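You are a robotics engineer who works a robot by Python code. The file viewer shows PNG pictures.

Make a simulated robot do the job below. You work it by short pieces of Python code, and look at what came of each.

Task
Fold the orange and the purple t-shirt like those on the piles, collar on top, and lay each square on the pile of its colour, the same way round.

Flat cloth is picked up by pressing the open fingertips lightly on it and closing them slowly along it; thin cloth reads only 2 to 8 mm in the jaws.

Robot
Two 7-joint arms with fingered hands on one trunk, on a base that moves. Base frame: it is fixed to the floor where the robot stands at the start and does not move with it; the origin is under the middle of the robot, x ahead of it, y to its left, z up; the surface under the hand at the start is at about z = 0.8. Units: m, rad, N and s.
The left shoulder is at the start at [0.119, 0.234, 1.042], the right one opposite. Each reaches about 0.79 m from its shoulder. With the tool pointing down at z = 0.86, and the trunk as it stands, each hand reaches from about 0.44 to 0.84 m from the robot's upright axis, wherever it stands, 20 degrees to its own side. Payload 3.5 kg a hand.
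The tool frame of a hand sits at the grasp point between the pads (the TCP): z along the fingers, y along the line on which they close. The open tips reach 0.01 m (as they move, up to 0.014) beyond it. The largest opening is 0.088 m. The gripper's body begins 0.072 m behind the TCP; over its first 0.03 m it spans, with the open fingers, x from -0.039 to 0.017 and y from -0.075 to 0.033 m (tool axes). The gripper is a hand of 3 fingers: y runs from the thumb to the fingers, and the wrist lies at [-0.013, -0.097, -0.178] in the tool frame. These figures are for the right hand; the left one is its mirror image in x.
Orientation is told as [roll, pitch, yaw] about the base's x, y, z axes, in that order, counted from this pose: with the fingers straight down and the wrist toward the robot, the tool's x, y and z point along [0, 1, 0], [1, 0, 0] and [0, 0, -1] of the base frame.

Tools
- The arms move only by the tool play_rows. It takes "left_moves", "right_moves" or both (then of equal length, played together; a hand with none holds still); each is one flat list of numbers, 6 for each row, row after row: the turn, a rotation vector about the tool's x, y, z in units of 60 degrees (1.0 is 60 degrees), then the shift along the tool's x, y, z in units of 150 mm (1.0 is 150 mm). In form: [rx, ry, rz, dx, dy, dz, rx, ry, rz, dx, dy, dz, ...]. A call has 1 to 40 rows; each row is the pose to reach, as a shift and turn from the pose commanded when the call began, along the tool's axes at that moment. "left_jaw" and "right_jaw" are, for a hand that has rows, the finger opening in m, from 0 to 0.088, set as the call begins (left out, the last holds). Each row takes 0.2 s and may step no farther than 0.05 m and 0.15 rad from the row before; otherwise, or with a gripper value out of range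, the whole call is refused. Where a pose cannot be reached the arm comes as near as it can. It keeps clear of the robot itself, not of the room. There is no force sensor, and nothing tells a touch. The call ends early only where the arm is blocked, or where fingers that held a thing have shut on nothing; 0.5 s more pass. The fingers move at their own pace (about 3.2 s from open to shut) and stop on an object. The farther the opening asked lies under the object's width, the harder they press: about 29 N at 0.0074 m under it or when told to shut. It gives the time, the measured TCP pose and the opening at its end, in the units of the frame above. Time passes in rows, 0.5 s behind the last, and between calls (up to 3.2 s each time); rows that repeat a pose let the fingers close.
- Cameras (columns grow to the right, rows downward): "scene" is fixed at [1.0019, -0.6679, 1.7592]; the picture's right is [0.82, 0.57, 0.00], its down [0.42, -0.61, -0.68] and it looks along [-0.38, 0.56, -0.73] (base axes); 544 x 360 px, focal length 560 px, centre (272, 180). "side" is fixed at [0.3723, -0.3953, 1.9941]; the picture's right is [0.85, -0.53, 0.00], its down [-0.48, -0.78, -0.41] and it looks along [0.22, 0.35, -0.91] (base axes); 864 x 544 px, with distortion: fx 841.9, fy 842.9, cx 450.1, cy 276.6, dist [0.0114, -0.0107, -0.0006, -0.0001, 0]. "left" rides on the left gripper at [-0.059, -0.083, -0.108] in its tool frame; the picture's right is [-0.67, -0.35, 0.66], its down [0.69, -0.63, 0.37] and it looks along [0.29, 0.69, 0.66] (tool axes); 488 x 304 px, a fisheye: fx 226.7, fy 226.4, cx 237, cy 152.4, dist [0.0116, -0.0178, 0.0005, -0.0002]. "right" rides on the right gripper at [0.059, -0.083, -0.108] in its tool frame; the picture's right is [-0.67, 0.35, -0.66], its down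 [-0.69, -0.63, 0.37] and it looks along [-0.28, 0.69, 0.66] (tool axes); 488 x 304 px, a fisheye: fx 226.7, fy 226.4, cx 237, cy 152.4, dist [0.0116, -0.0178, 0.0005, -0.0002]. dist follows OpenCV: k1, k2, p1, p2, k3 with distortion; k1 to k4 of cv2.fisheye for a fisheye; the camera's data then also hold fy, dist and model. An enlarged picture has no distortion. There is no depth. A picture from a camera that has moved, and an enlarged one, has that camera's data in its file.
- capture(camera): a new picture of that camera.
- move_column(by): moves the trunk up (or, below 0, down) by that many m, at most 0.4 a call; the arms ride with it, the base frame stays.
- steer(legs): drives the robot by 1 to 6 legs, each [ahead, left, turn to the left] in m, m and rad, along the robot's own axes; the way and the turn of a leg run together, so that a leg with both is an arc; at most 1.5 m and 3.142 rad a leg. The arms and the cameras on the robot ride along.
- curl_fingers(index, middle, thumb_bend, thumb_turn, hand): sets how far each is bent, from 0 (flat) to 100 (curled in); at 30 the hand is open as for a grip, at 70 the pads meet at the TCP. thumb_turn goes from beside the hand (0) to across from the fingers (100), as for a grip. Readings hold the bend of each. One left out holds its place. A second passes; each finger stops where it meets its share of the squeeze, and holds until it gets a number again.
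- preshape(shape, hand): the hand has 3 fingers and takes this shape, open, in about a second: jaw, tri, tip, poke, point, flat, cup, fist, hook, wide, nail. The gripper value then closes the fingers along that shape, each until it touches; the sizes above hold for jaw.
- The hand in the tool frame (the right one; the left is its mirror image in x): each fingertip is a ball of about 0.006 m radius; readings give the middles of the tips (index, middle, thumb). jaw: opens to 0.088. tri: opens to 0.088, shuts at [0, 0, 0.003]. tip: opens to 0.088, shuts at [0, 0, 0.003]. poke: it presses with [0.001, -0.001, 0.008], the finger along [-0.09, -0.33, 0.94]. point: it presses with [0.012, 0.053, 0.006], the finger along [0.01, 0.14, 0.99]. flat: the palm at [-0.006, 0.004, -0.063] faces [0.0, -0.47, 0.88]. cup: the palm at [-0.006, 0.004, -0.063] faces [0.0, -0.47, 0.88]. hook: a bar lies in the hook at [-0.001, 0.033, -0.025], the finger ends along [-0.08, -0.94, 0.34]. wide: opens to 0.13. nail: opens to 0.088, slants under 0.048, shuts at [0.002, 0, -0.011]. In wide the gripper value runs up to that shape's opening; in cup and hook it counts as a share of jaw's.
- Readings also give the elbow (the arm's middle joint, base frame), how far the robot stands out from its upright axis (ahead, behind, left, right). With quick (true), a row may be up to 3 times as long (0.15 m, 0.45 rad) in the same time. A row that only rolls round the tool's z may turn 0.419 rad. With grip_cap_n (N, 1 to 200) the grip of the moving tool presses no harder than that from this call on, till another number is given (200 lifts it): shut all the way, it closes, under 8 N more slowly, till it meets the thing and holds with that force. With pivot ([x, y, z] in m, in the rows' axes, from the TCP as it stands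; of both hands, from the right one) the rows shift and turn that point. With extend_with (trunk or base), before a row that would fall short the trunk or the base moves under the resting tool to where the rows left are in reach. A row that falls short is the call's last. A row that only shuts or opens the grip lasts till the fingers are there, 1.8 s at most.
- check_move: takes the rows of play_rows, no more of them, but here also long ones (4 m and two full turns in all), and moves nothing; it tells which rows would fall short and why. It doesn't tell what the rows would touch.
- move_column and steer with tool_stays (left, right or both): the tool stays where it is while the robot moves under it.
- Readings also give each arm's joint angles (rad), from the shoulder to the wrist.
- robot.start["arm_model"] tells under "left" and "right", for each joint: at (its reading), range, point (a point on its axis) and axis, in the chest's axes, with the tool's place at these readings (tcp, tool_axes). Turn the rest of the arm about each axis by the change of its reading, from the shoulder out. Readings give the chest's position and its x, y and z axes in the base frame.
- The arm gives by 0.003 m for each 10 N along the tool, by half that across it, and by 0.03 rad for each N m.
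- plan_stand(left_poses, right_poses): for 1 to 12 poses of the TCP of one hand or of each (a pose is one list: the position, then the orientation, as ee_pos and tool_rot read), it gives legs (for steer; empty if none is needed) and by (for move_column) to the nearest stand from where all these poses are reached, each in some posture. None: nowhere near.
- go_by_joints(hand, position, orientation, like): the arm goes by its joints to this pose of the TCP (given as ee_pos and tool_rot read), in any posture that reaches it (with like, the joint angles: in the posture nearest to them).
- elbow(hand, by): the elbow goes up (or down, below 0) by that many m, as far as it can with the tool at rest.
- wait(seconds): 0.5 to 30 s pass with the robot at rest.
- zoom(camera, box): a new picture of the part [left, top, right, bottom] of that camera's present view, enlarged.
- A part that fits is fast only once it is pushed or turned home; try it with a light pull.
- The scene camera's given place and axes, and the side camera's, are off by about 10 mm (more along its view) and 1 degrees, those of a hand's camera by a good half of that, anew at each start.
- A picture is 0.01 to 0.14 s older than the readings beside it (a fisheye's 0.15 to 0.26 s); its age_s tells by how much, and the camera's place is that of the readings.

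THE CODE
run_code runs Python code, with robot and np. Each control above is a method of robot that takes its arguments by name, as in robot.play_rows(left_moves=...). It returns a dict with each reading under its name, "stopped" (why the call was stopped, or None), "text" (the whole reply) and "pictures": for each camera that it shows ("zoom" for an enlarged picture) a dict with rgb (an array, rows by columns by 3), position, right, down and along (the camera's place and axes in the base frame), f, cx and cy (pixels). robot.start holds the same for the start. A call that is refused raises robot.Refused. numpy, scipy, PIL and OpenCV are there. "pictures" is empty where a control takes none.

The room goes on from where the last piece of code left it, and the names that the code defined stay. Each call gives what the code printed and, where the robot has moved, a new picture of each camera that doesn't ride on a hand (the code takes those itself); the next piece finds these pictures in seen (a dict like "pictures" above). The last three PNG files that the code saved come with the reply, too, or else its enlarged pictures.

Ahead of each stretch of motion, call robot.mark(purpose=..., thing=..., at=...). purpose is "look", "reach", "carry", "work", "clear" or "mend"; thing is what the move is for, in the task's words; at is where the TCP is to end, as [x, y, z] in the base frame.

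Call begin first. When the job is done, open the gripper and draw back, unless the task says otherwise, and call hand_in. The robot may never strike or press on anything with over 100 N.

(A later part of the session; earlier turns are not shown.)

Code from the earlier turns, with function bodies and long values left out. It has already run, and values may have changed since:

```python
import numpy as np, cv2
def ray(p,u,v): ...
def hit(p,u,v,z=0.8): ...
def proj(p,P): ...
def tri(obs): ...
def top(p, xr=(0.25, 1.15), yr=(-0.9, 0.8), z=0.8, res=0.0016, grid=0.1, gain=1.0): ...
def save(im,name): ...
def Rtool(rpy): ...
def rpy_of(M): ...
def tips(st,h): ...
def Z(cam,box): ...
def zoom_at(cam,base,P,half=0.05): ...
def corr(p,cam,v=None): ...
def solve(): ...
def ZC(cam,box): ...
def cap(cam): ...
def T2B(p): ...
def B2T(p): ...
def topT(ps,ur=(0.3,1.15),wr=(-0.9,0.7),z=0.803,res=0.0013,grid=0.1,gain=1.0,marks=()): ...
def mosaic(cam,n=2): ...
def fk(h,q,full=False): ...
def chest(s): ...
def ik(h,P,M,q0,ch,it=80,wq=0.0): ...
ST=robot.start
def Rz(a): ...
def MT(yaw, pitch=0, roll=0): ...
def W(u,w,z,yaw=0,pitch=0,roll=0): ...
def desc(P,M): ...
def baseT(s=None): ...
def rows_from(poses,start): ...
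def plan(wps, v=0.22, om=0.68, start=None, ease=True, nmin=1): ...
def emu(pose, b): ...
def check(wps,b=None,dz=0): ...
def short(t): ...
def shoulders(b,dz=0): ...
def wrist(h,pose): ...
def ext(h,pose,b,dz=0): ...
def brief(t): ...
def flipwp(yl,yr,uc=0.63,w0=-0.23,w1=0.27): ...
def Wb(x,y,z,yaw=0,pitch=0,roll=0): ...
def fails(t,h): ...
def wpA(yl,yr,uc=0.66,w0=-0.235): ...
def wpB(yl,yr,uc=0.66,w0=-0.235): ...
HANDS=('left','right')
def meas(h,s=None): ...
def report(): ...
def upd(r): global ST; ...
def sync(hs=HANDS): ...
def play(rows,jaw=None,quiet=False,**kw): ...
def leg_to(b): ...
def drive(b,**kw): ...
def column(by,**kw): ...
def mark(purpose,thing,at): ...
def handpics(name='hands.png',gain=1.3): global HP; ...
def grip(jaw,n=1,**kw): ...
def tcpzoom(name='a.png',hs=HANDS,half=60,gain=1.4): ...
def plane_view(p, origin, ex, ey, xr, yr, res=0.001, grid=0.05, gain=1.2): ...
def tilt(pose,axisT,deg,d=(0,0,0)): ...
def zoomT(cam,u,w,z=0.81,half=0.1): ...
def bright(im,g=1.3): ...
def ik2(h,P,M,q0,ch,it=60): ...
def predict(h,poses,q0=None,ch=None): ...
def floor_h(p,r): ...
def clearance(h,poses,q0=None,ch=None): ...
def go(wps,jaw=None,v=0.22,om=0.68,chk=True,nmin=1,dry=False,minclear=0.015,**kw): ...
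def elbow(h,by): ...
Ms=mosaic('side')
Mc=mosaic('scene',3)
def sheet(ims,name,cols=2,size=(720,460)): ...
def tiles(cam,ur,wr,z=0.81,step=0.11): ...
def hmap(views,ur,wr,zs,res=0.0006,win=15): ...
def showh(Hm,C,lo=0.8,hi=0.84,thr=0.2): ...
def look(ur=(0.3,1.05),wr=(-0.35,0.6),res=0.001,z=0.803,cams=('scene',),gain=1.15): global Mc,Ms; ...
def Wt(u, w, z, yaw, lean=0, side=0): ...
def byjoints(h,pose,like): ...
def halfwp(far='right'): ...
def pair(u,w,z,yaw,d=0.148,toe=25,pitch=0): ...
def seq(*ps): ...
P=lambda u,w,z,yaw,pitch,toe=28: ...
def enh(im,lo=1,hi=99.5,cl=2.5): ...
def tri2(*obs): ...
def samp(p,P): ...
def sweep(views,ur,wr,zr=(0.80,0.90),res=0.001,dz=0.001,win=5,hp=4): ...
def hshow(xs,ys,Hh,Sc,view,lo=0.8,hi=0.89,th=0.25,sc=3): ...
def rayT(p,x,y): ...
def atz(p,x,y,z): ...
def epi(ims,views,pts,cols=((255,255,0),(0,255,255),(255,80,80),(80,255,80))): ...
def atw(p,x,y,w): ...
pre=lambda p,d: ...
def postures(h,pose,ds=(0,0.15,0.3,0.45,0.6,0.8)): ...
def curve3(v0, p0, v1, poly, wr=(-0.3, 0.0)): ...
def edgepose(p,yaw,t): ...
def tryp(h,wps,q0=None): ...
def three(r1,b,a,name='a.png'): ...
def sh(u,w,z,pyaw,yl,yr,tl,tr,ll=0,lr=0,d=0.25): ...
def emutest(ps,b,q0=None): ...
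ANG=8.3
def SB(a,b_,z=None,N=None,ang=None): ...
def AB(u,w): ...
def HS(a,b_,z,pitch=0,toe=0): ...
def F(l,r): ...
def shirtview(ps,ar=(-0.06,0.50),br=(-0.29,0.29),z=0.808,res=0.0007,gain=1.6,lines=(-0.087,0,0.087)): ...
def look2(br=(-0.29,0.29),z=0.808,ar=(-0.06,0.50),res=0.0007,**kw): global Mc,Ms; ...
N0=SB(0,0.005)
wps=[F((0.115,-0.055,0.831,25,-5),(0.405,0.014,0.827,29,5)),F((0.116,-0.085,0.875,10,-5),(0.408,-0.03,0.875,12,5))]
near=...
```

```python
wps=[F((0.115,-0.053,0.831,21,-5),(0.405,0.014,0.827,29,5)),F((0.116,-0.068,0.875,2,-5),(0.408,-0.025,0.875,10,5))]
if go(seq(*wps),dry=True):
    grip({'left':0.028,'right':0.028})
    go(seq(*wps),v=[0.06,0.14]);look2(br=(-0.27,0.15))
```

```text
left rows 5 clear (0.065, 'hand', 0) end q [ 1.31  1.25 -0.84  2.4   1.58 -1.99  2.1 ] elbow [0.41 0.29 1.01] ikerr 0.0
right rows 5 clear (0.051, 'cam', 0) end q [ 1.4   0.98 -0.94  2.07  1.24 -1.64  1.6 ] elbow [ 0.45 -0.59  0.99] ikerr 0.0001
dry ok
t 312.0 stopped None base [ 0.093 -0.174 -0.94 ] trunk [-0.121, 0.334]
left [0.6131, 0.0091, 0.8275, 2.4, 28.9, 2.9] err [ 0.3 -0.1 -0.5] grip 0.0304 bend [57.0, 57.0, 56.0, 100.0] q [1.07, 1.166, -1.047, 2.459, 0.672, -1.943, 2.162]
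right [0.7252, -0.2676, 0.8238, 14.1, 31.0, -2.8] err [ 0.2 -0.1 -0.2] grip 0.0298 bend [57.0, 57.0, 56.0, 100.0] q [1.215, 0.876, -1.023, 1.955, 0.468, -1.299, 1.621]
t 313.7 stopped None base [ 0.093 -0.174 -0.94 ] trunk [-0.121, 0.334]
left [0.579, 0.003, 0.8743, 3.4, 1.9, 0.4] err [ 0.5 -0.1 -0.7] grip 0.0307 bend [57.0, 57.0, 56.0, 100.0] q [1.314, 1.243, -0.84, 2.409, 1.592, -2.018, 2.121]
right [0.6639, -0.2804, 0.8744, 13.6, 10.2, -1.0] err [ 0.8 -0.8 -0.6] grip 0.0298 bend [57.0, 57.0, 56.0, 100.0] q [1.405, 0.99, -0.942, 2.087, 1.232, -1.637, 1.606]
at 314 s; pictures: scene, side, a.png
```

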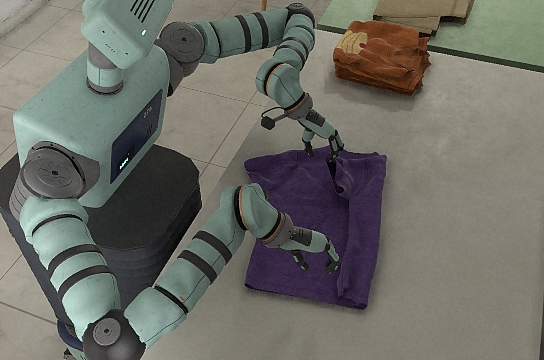

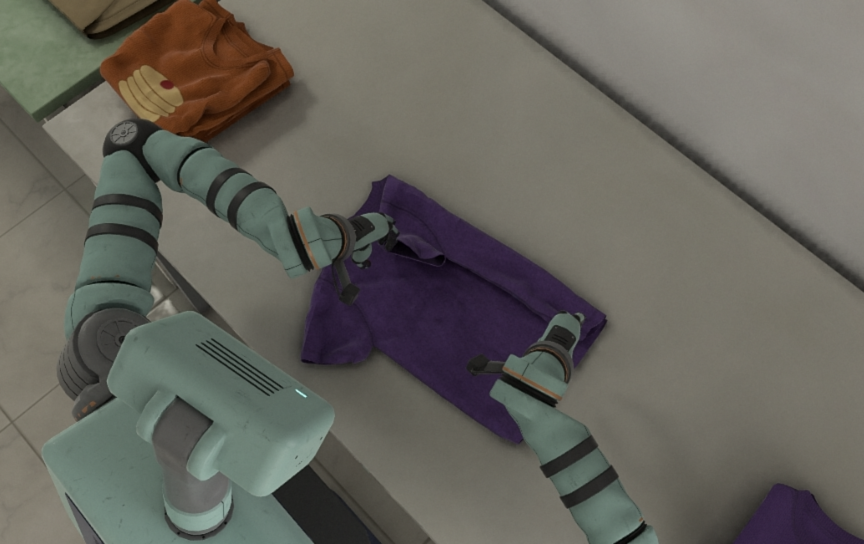

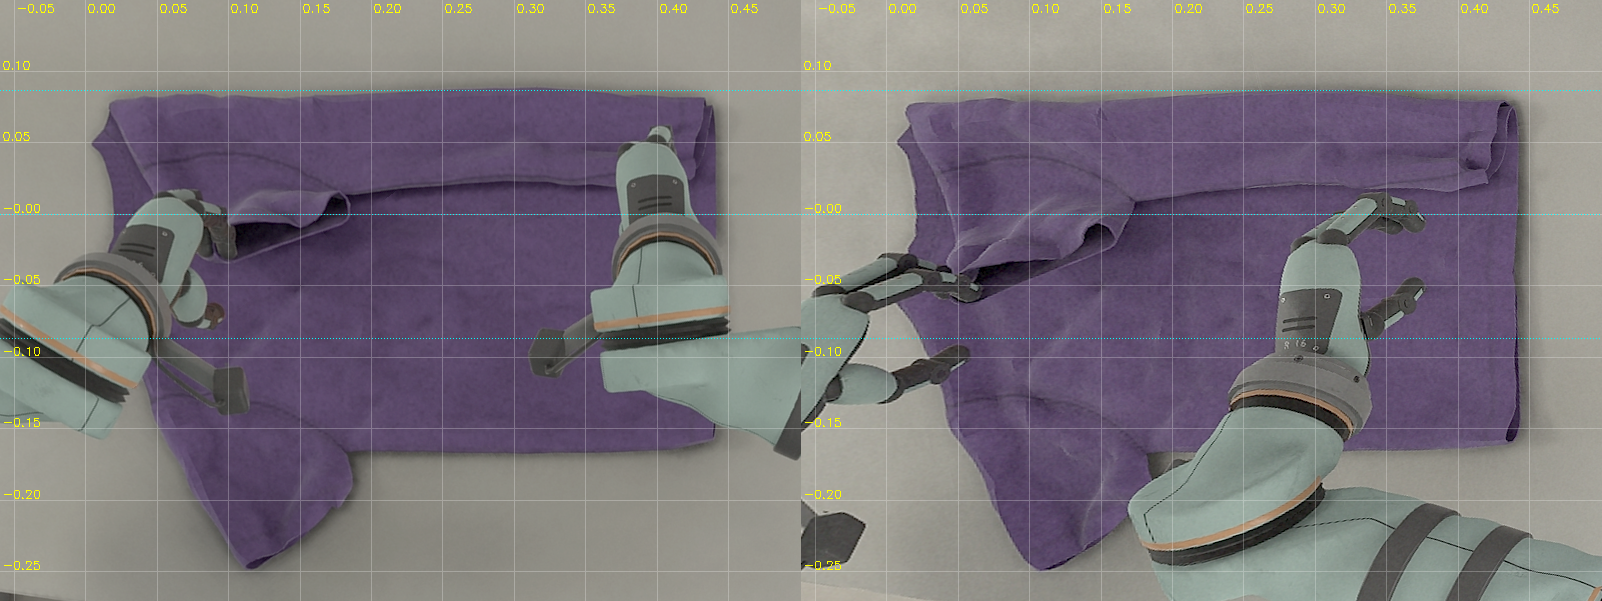

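```python
zl=ZC('left',[160,90,340,270]);b=zoomT('scene',*SB(0.115,-0.03),0.85,0.08);a=zoomT('side',*SB(0.115,-0.03),0.85,0.08)
three(zl,b,a);print(ST['left_fingertips'])
```

```text
[[-0.0051, 0.0198, 0.0027], [0.0095, 0.0208, 0.0034], [0.0007, -0.0211, 0.0023]]
at 314 s; pictures: a.png
```

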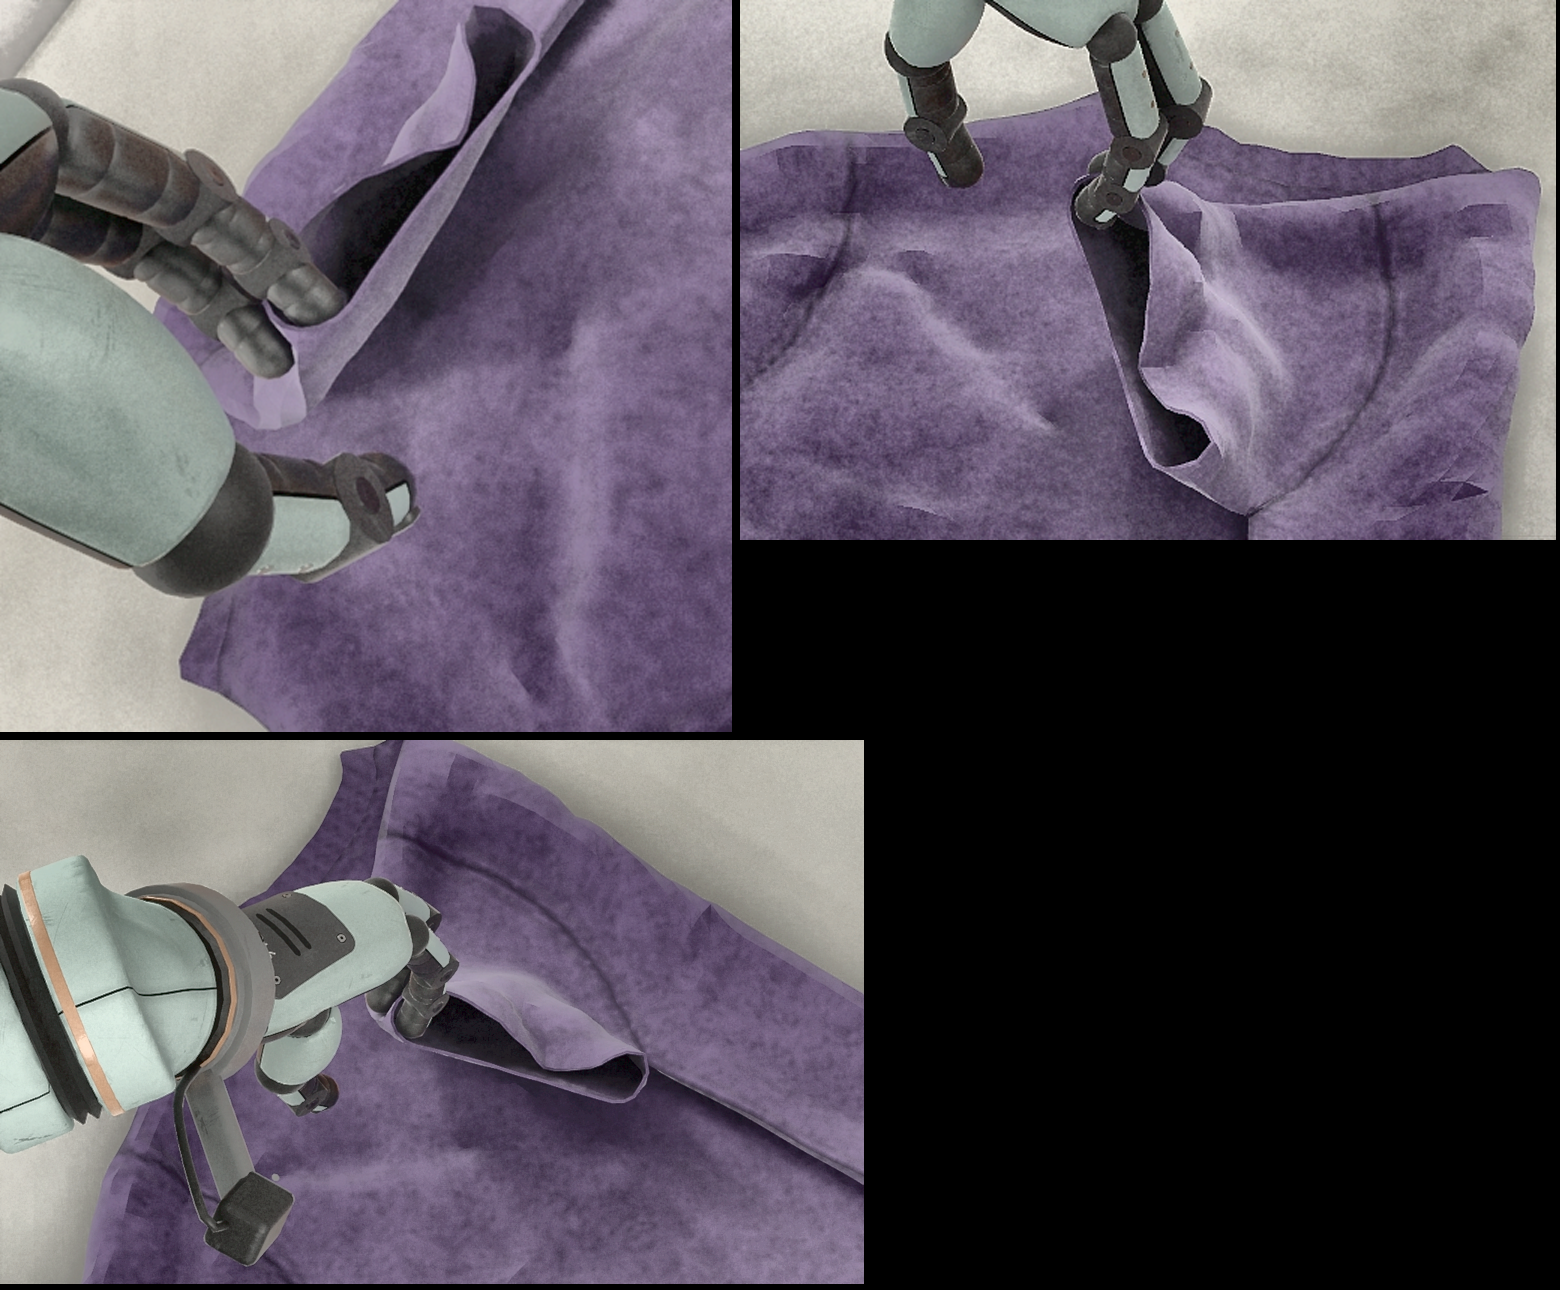

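```python
mark('mend','purple t-shirt',list(SB(0.118,-0.088,0.892)))
if go({'left':[HS(0.117,-0.083,0.878,-6,-5),HS(0.118,-0.09,0.893,-10,-5)]},jaw={'left':0.066},v=0.03):
    zl=ZC('left',[160,90,340,270]);b=zoomT('scene',*SB(0.115,-0.03),0.85,0.08);a=zoomT('side',*SB(0.115,-0.03),0.85,0.08)
    three(zl,b,a);print(ST['left_fingertips'])
```

```text
t 315.6 stopped None base [ 0.093 -0.174 -0.94 ] trunk [-0.121, 0.334]
left [0.5577, -0.0021, 0.8922, 3.3, -9.8, -1.0] err [ 0.8 -0.1 -0.8] grip 0.0637 bend [41.0, 41.0, 41.0, 99.0] q [1.429, 1.271, -0.841, 2.339, 1.909, -2.018, 2.101]
right [0.664, -0.2805, 0.8743, 13.6, 10.2, -1.0] err [ 0.9 -0.9 -0.7] grip 0.0298 bend [57.0, 57.0, 56.0, 100.0] q [1.405, 0.99, -0.942, 2.087, 1.23, -1.637, 1.606]
[[-0.0052, 0.0384, 0.0036], [0.0097, 0.0379, 0.0029], [0.0004, -0.04, 0.0015]]
at 316 s; pictures: scene, side, a.png
```

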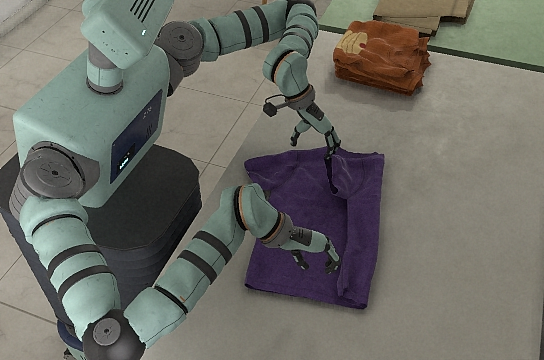

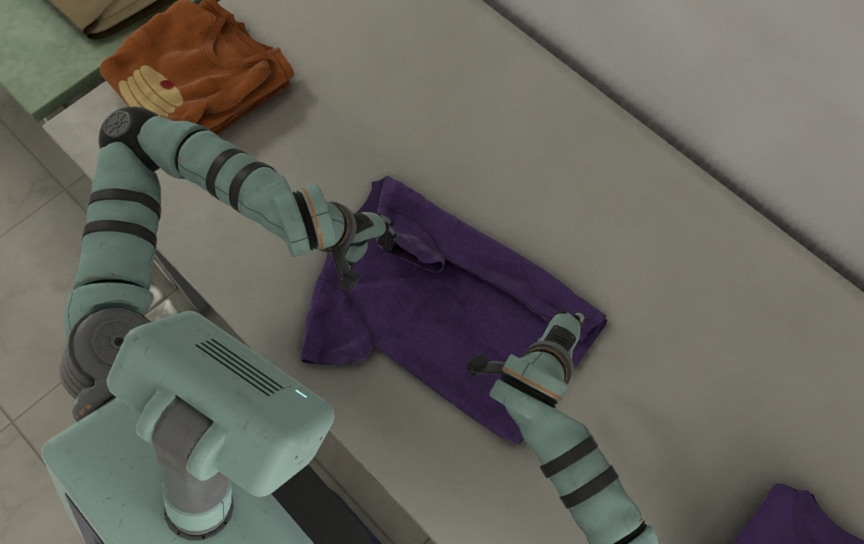

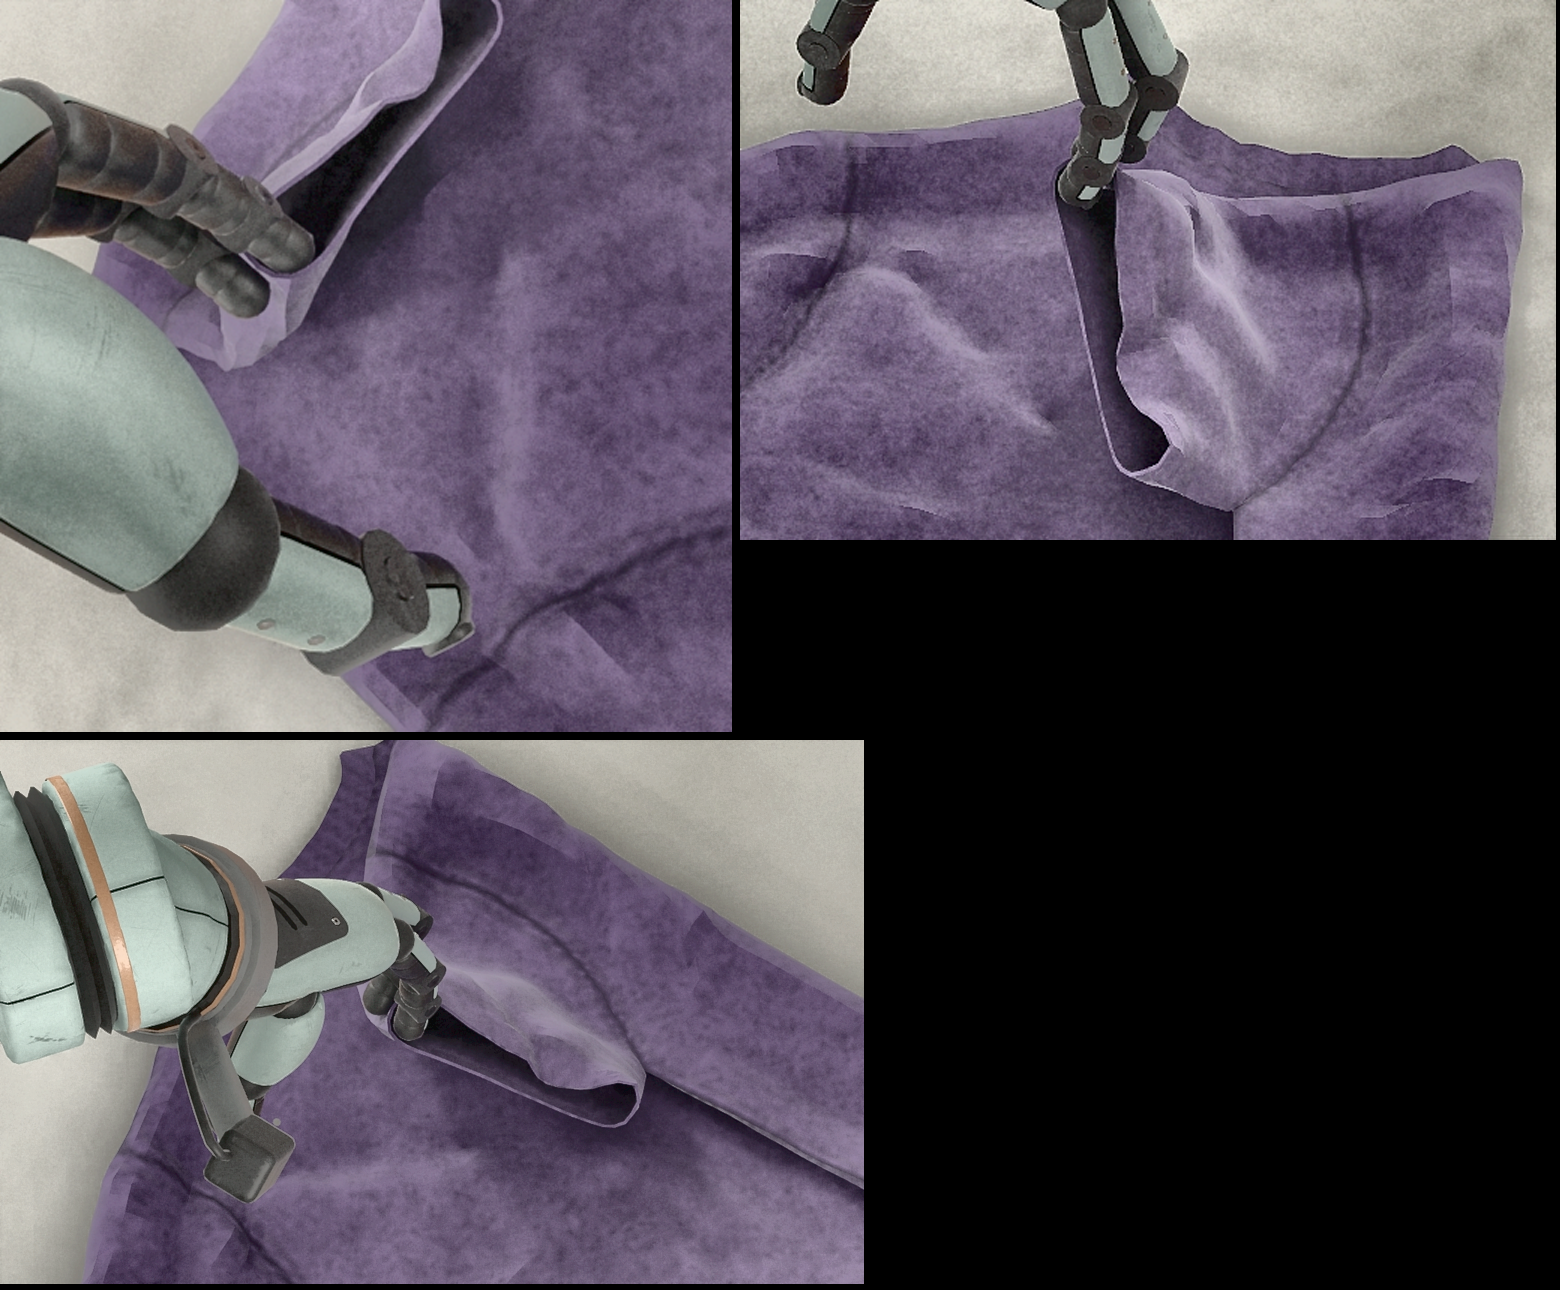

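```python
mark('mend','purple t-shirt',list(SB(0.116,-0.068,0.842)))
if go({'left':[HS(0.116,-0.068,0.842,-8,-5)]},v=0.07):
    r=robot.curl_fingers(middle=14,hand='left');upd(r);print(ST['left_fingertips'],r['stopped'])
    zl=ZC('left',[160,90,340,270]);b=zoomT('scene',*SB(0.115,-0.0),0.83,0.08);a=zoomT('side',*SB(0.115,-0.0),0.83,0.08)
    three(zl,b,a)
```

```text
t 317.3 stopped None base [ 0.093 -0.174 -0.94 ] trunk [-0.121, 0.334]
left [0.5786, 0.0029, 0.8417, 3.3, -7.9, -0.8] err [ 0.2 -0.2 -0.3] grip 0.0637 bend [41.0, 41.0, 41.0, 99.0] q [1.272, 1.216, -0.857, 2.297, 1.655, -1.93, 2.009]
right [0.6639, -0.2804, 0.8745, 13.6, 10.2, -1.0] err [ 0.8 -0.8 -0.5] grip 0.0298 bend [57.0, 57.0, 56.0, 100.0] q [1.405, 0.99, -0.942, 2.087, 1.23, -1.637, 1.607]
[[-0.0052, 0.0384, 0.0036], [0.0087, 0.0698, -0.0031], [0.0004, -0.04, 0.0015]] None
at 318 s; pictures: scene, side, a.png
```

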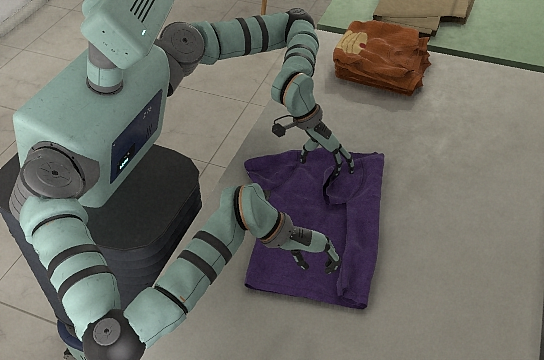

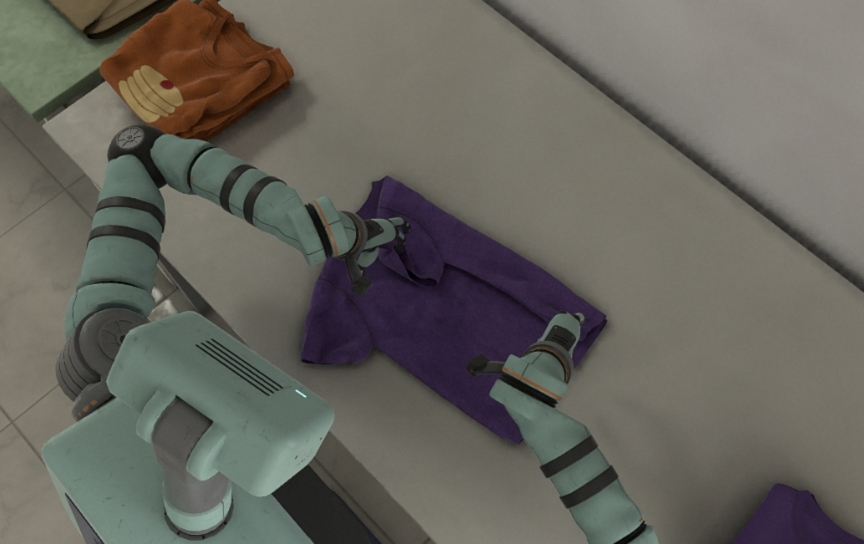

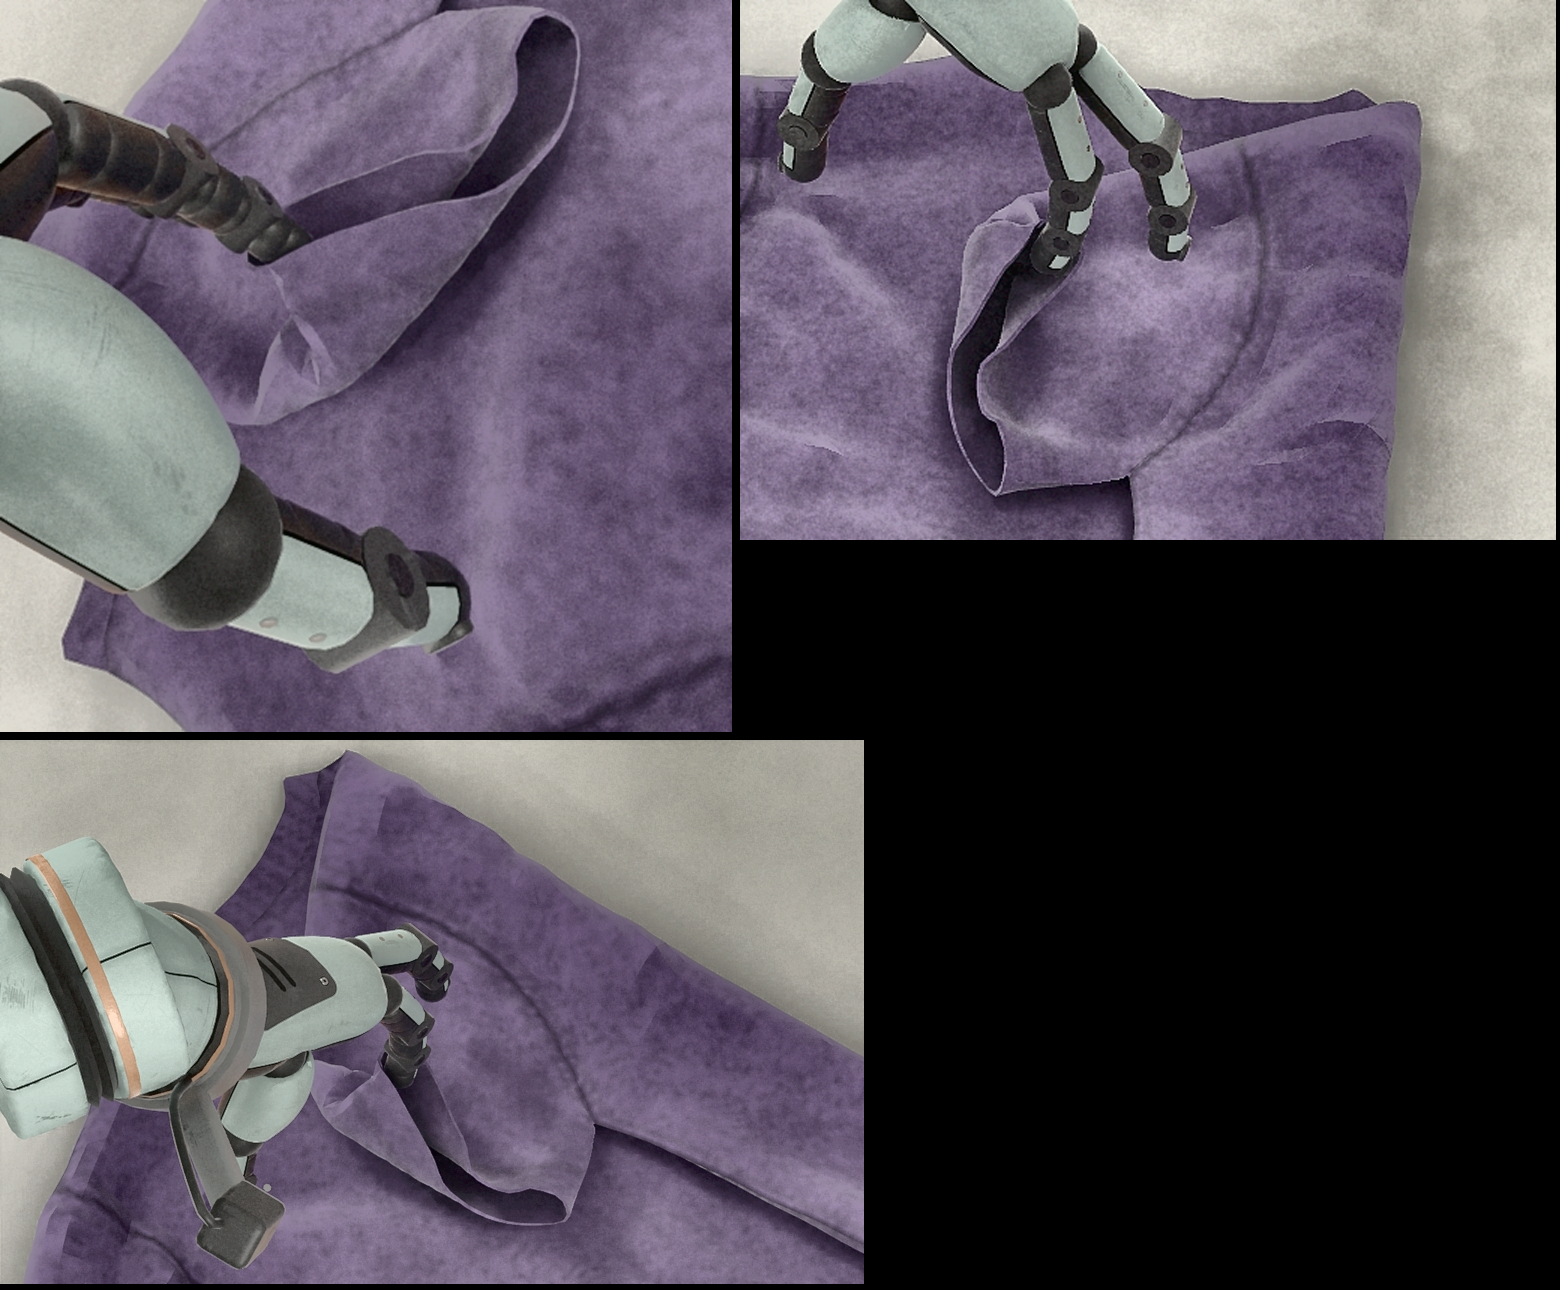

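```python
if go({'left':[HS(0.119,-0.078,0.86,-8,-5),HS(0.12,-0.085,0.89,-6,-5)]},v=[0.05,0.08]):
    zl=ZC('left',[160,90,340,270]);b=zoomT('scene',*SB(0.115,-0.0),0.83,0.08);a=zoomT('side',*SB(0.115,-0.0),0.83,0.08)
    three(zl,b,a,'b.png');look2(br=(-0.27,0.15))
```

```text
t 320.0 stopped None base [ 0.093 -0.174 -0.94 ] trunk [-0.121, 0.334]
left [0.563, -0.0035, 0.8892, 3.4, -6.0, -0.2] err [ 0.9 -0.2 -0.8] grip 0.0637 bend [41.0, 14.0, 43.0, 98.0] q [1.431, 1.264, -0.867, 2.367, 1.826, -2.019, 2.128]
right [0.6641, -0.2805, 0.8743, 13.6, 10.2, -1.0] err [ 1.  -0.9 -0.7] grip 0.0298 bend [57.0, 57.0, 56.0, 100.0] q [1.405, 0.99, -0.942, 2.087, 1.23, -1.637, 1.606]
at 320 s; pictures: scene, side, b.png, a.png
```

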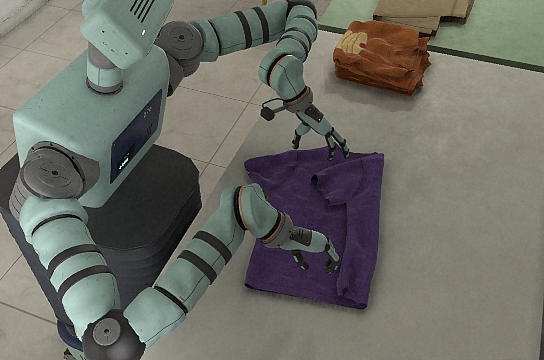

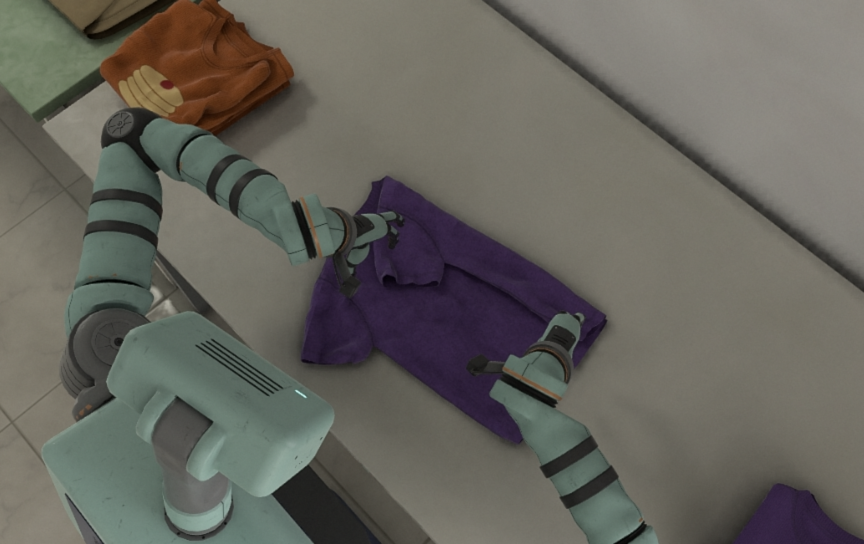

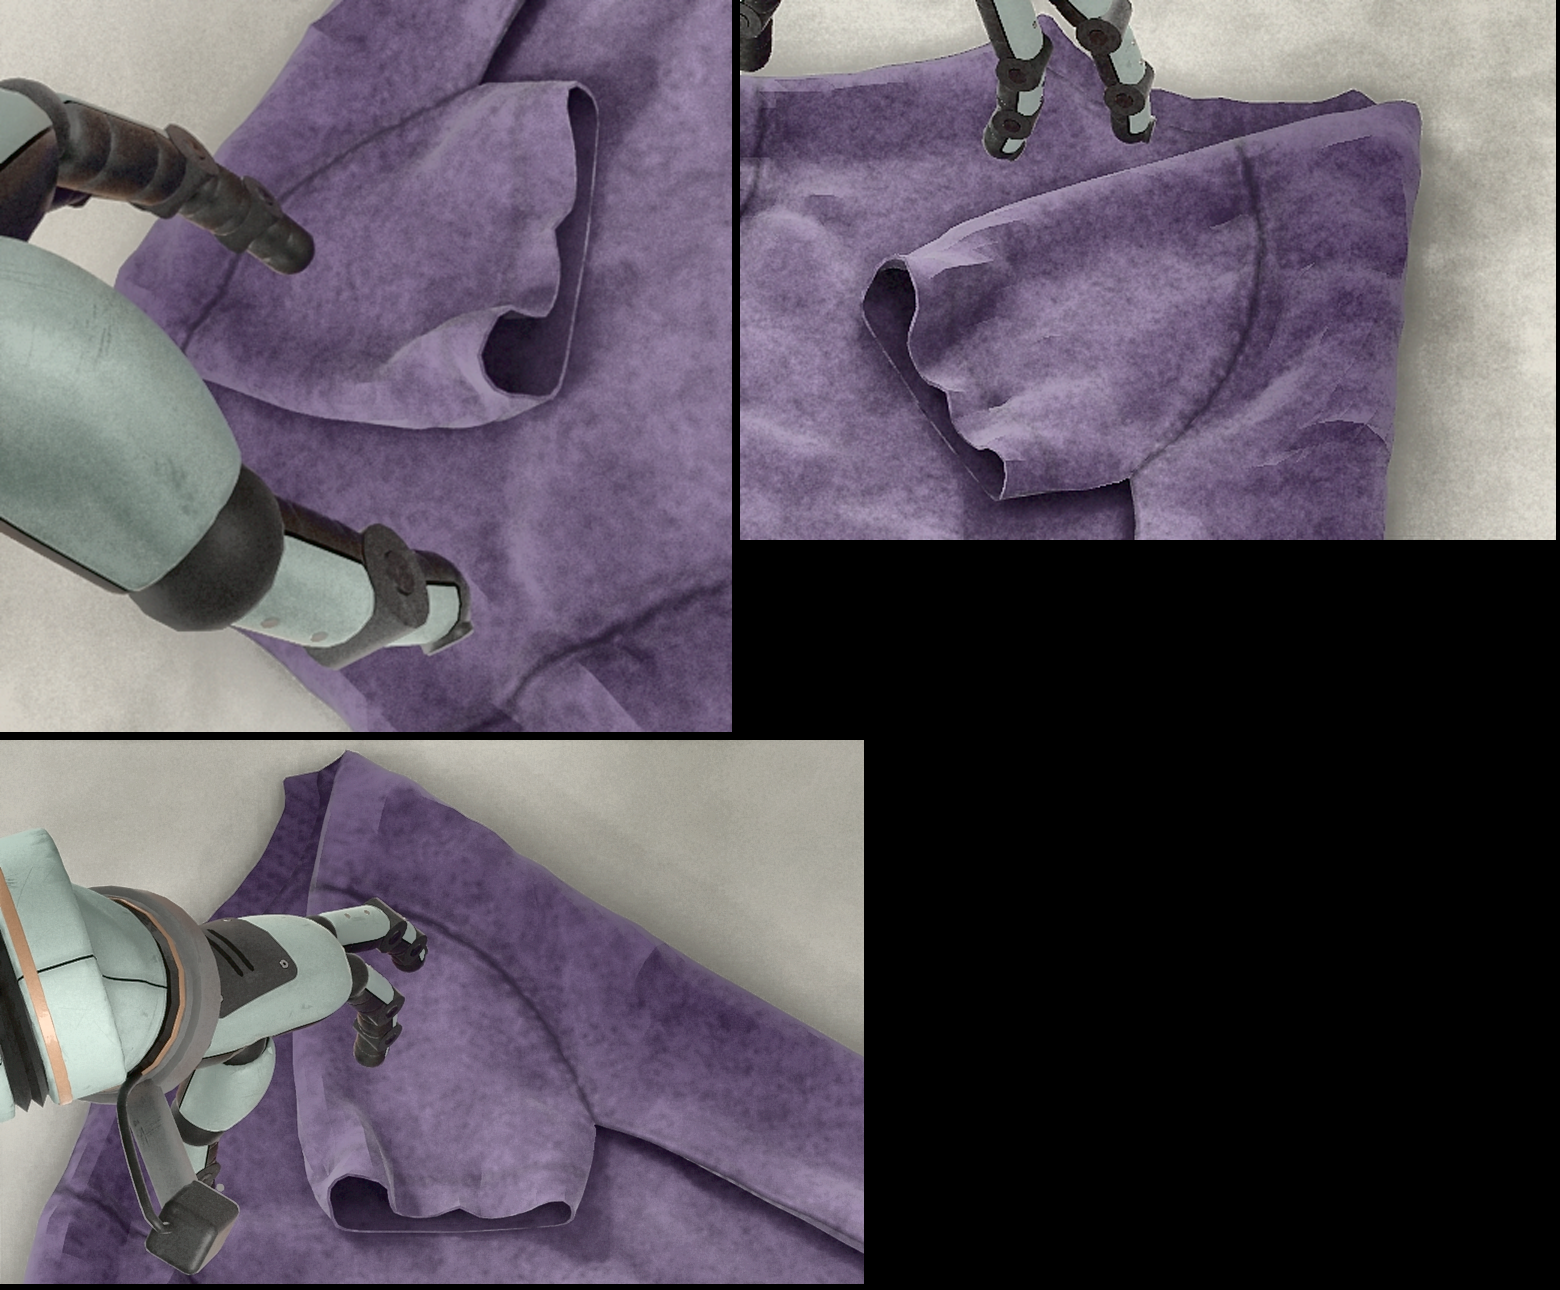

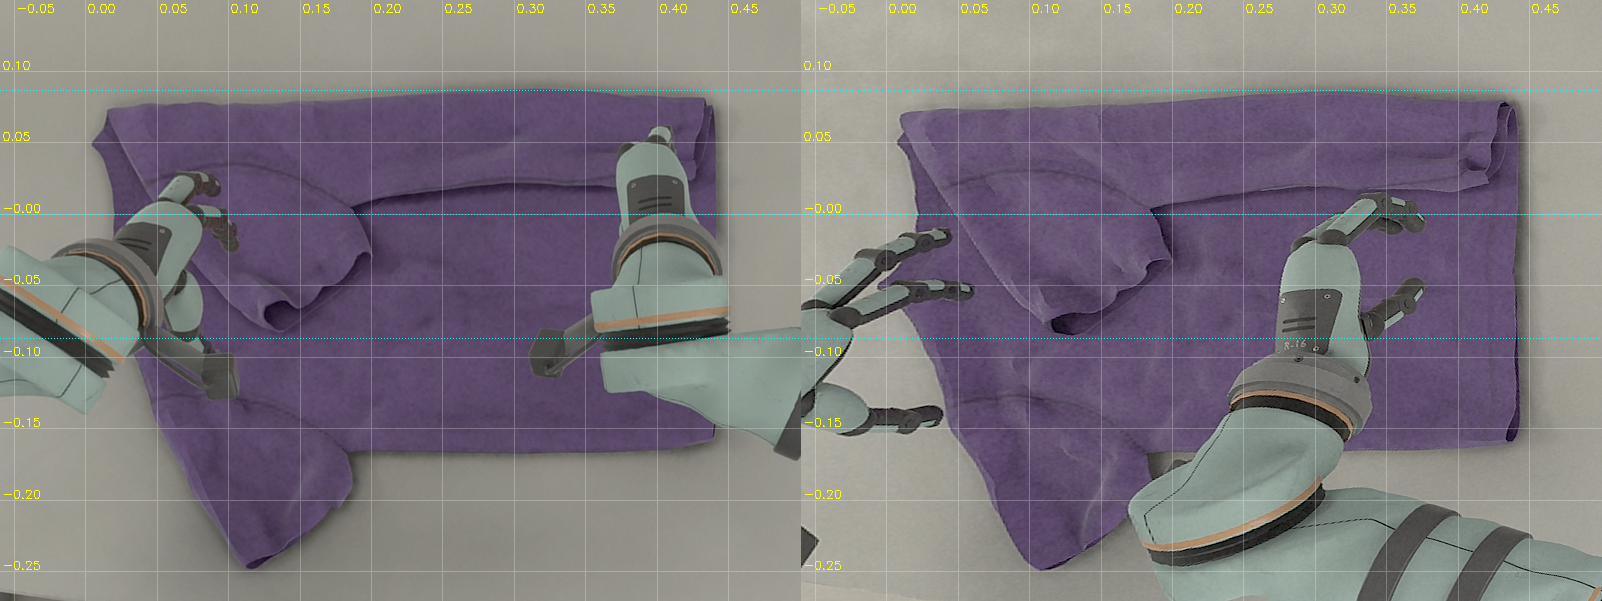

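```python
near=[F((0.105,-0.217,0.8085,0,-22),(0.412,-0.151,0.8085,0,5)),F((0.106,-0.10,0.893,-12,-8),(0.412,-0.10,0.852,-12,5)),F((0.107,0.02,0.84,-27,5),(0.412,-0.046,0.825,-30,5)),F((0.107,0.045,0.845,-24,5),(0.412,-0.02,0.83,-28,5))]
for b_ in [(0.0,-0.11,0),(0.01,-0.09,1),(-0.005,-0.13,2)]:
    print(b_);emutest(near,b_);print(check(seq(*near),b=b_)[:200])
```

```text
(0.0, -0.11, 0)
left ext [0.246, 0.383, 0.547, 0.56] ikerr 0.0 elbow z 0.95 q0 [ 1.22  0.99 -0.99  2.47  1.34 -1.97  2.01] q1 [ 1.68  0.55 -0.93  0.82  1.71 -1.92  1.39]
right ext [0.333, 0.418, 0.535, 0.554] ikerr 0.0 elbow z 0.99 q0 [ 1.18  1.23 -0.91  2.12  1.29 -1.42  1.4 ] q1 [ 1.65  0.69 -1.04  0.89  1.94 -1.79  0.86]
every row is in reach
left fingertips at the last pose, as now bent (base frame): [[0.808, 0.139, 0.827], [0.832, 0.166, 0.819], [0.742, 0.112, 0.859]]
right fingertips at the last pose, as now bent (
(0.01, -0.09, 1)
left ext [0.25, 0.384, 0.545, 0.559] ikerr 0.0 elbow z 0.95 q0 [ 1.29  0.9  -1.06  2.45  1.37 -2.05  2.11] q1 [ 1.69  0.51 -0.94  0.84  1.71 -1.94  1.45]
right ext [0.32, 0.404, 0.52, 0.538] ikerr 0.0 elbow z 1.0 q0 [ 1.12  1.34 -0.88  2.18  1.29 -1.35  1.37] q1 [ 1.6   0.81 -1.04  1.03  1.96 -1.79  0.89]
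every row is in reach
left fingertips at the last pose, as now bent (base frame): [[0.807, 0.105, 0.827], [0.832, 0.132, 0.819], [0.74, 0.08, 0.859]]
right fingertips at the last pose, as now bent (ba
(-0.005, -0.13, 2)
left ext [0.252, 0.392, 0.557, 0.571] ikerr 0.0 elbow z 0.94 q0 [ 1.18  1.01 -0.95  2.44  1.32 -1.91  1.89] q1 [ 1.71  0.5  -0.93  0.69  1.68 -1.87  1.28]
right ext [0.331, 0.416, 0.533, 0.552] ikerr 0.0 elbow z 0.99 q0 [ 1.19  1.22 -0.92  2.13  1.29 -1.45  1.46] q1 [ 1.64  0.7  -1.03  0.91  1.93 -1.8   0.9 ]
every row is in reach
left fingertips at the last pose, as now bent (base frame): [[0.819, 0.135, 0.827], [0.844, 0.161, 0.819], [0.752, 0.111, 0.859]]
right fingertips at the last pose, as now bent (
at 320 s; pictures: scene, side
```

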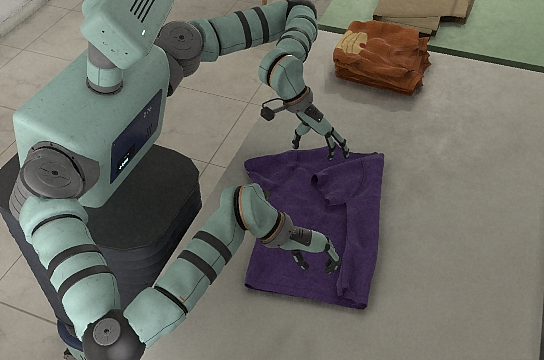

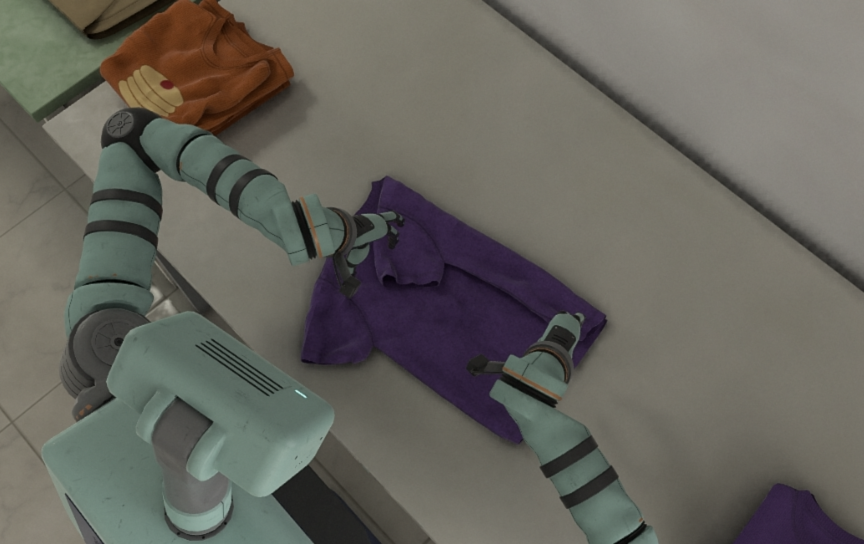

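```python
mark('reach','purple t-shirt',list(SB(0.1025,-0.22,0.809)))
drive((0.0,-0.12,2))
up=F((0.1025,-0.217,0.845,0,-22),(0.41,-0.15,0.84,0,5));G=F((0.1025,-0.22,0.8085,0,-22),(0.41,-0.151,0.8085,0,5))
if go(seq(up,G),jaw={'left':0.036,'right':0.036},v=[0.1,0.06],dry=True):
    go(seq(up),jaw={'left':0.036,'right':0.036},v=0.1,nmin=6)
    print(ST['left_fingertips'])
    zl=ZC('left',[172,140,292,260]);zr=ZC('right',[196,140,316,260])
    ims=[enh(zl['rgb'],cl=1.5),enh(zr['rgb'],cl=1.5)]
    for im,v,h in zip(ims,(zl,zr),HANDS): epi([im],[v],[[(B2T(G[h][0]+G[h][1]@(np.array(t)+[0,0,0.003])),n) for t,n in zip(ST[h+'_fingertips'],'imt')]])
    sheet(ims,'a.png',2,(640,640))
```

```text
t 321.8 stopped None base [-0.003 -0.122  1.925] trunk [-0.122, 0.333]
left [0.4609, 0.0743, 0.8893, 6.3, -6.1, -0.5] err [0. 0. 0.] grip 0.0637 bend [41.0, 14.0, 43.0, 98.0] q [1.426, 1.267, -0.86, 2.367, 1.824, -2.011, 2.119]
right [0.5759, -0.1977, 0.8737, 16.5, 10.0, -0.9] err [0. 0. 0.] grip 0.0298 bend [57.0, 57.0, 56.0, 100.0] q [1.405, 0.99, -0.941, 2.086, 1.234, -1.635, 1.606]
left rows 10 clear (0.073, 'hand', 9) end q [ 1.2   0.99 -0.98  2.47  1.33 -1.95  1.95] elbow [0.32 0.31 0.94] ikerr 0.0002
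right rows 10 clear (0.073, 'hand', 9) end q [ 1.16  1.25 -0.9   2.16  1.29 -1.44  1.45] elbow [ 0.31 -0.59  0.99] ikerr 0.0002
dry ok
t 324.3 stopped None base [-0.003 -0.122  1.925] trunk [-0.122, 0.333]
left [0.4286, -0.005, 0.8454, -13.8, -0.1, 0.0] err [-0.4  0.   0.4] grip 0.0362 bend [54.0, 54.0, 53.0, 100.0] q [1.337, 1.031, -0.949, 2.491, 1.504, -1.981, 2.009]
right [0.5394, -0.2988, 0.8399, 13.4, 0.1, -0.1] err [-0.3  0.8 -0.1] grip 0.0362 bend [54.0, 53.0, 53.0, 100.0] q [1.236, 1.292, -0.876, 2.185, 1.396, -1.496, 1.468]
[[-0.0052, 0.0231, 0.0025], [0.0085, 0.0243, 0.0031], [0.0002, -0.0236, 0.0016]]
at 324 s; pictures: scene, side, a.png
```

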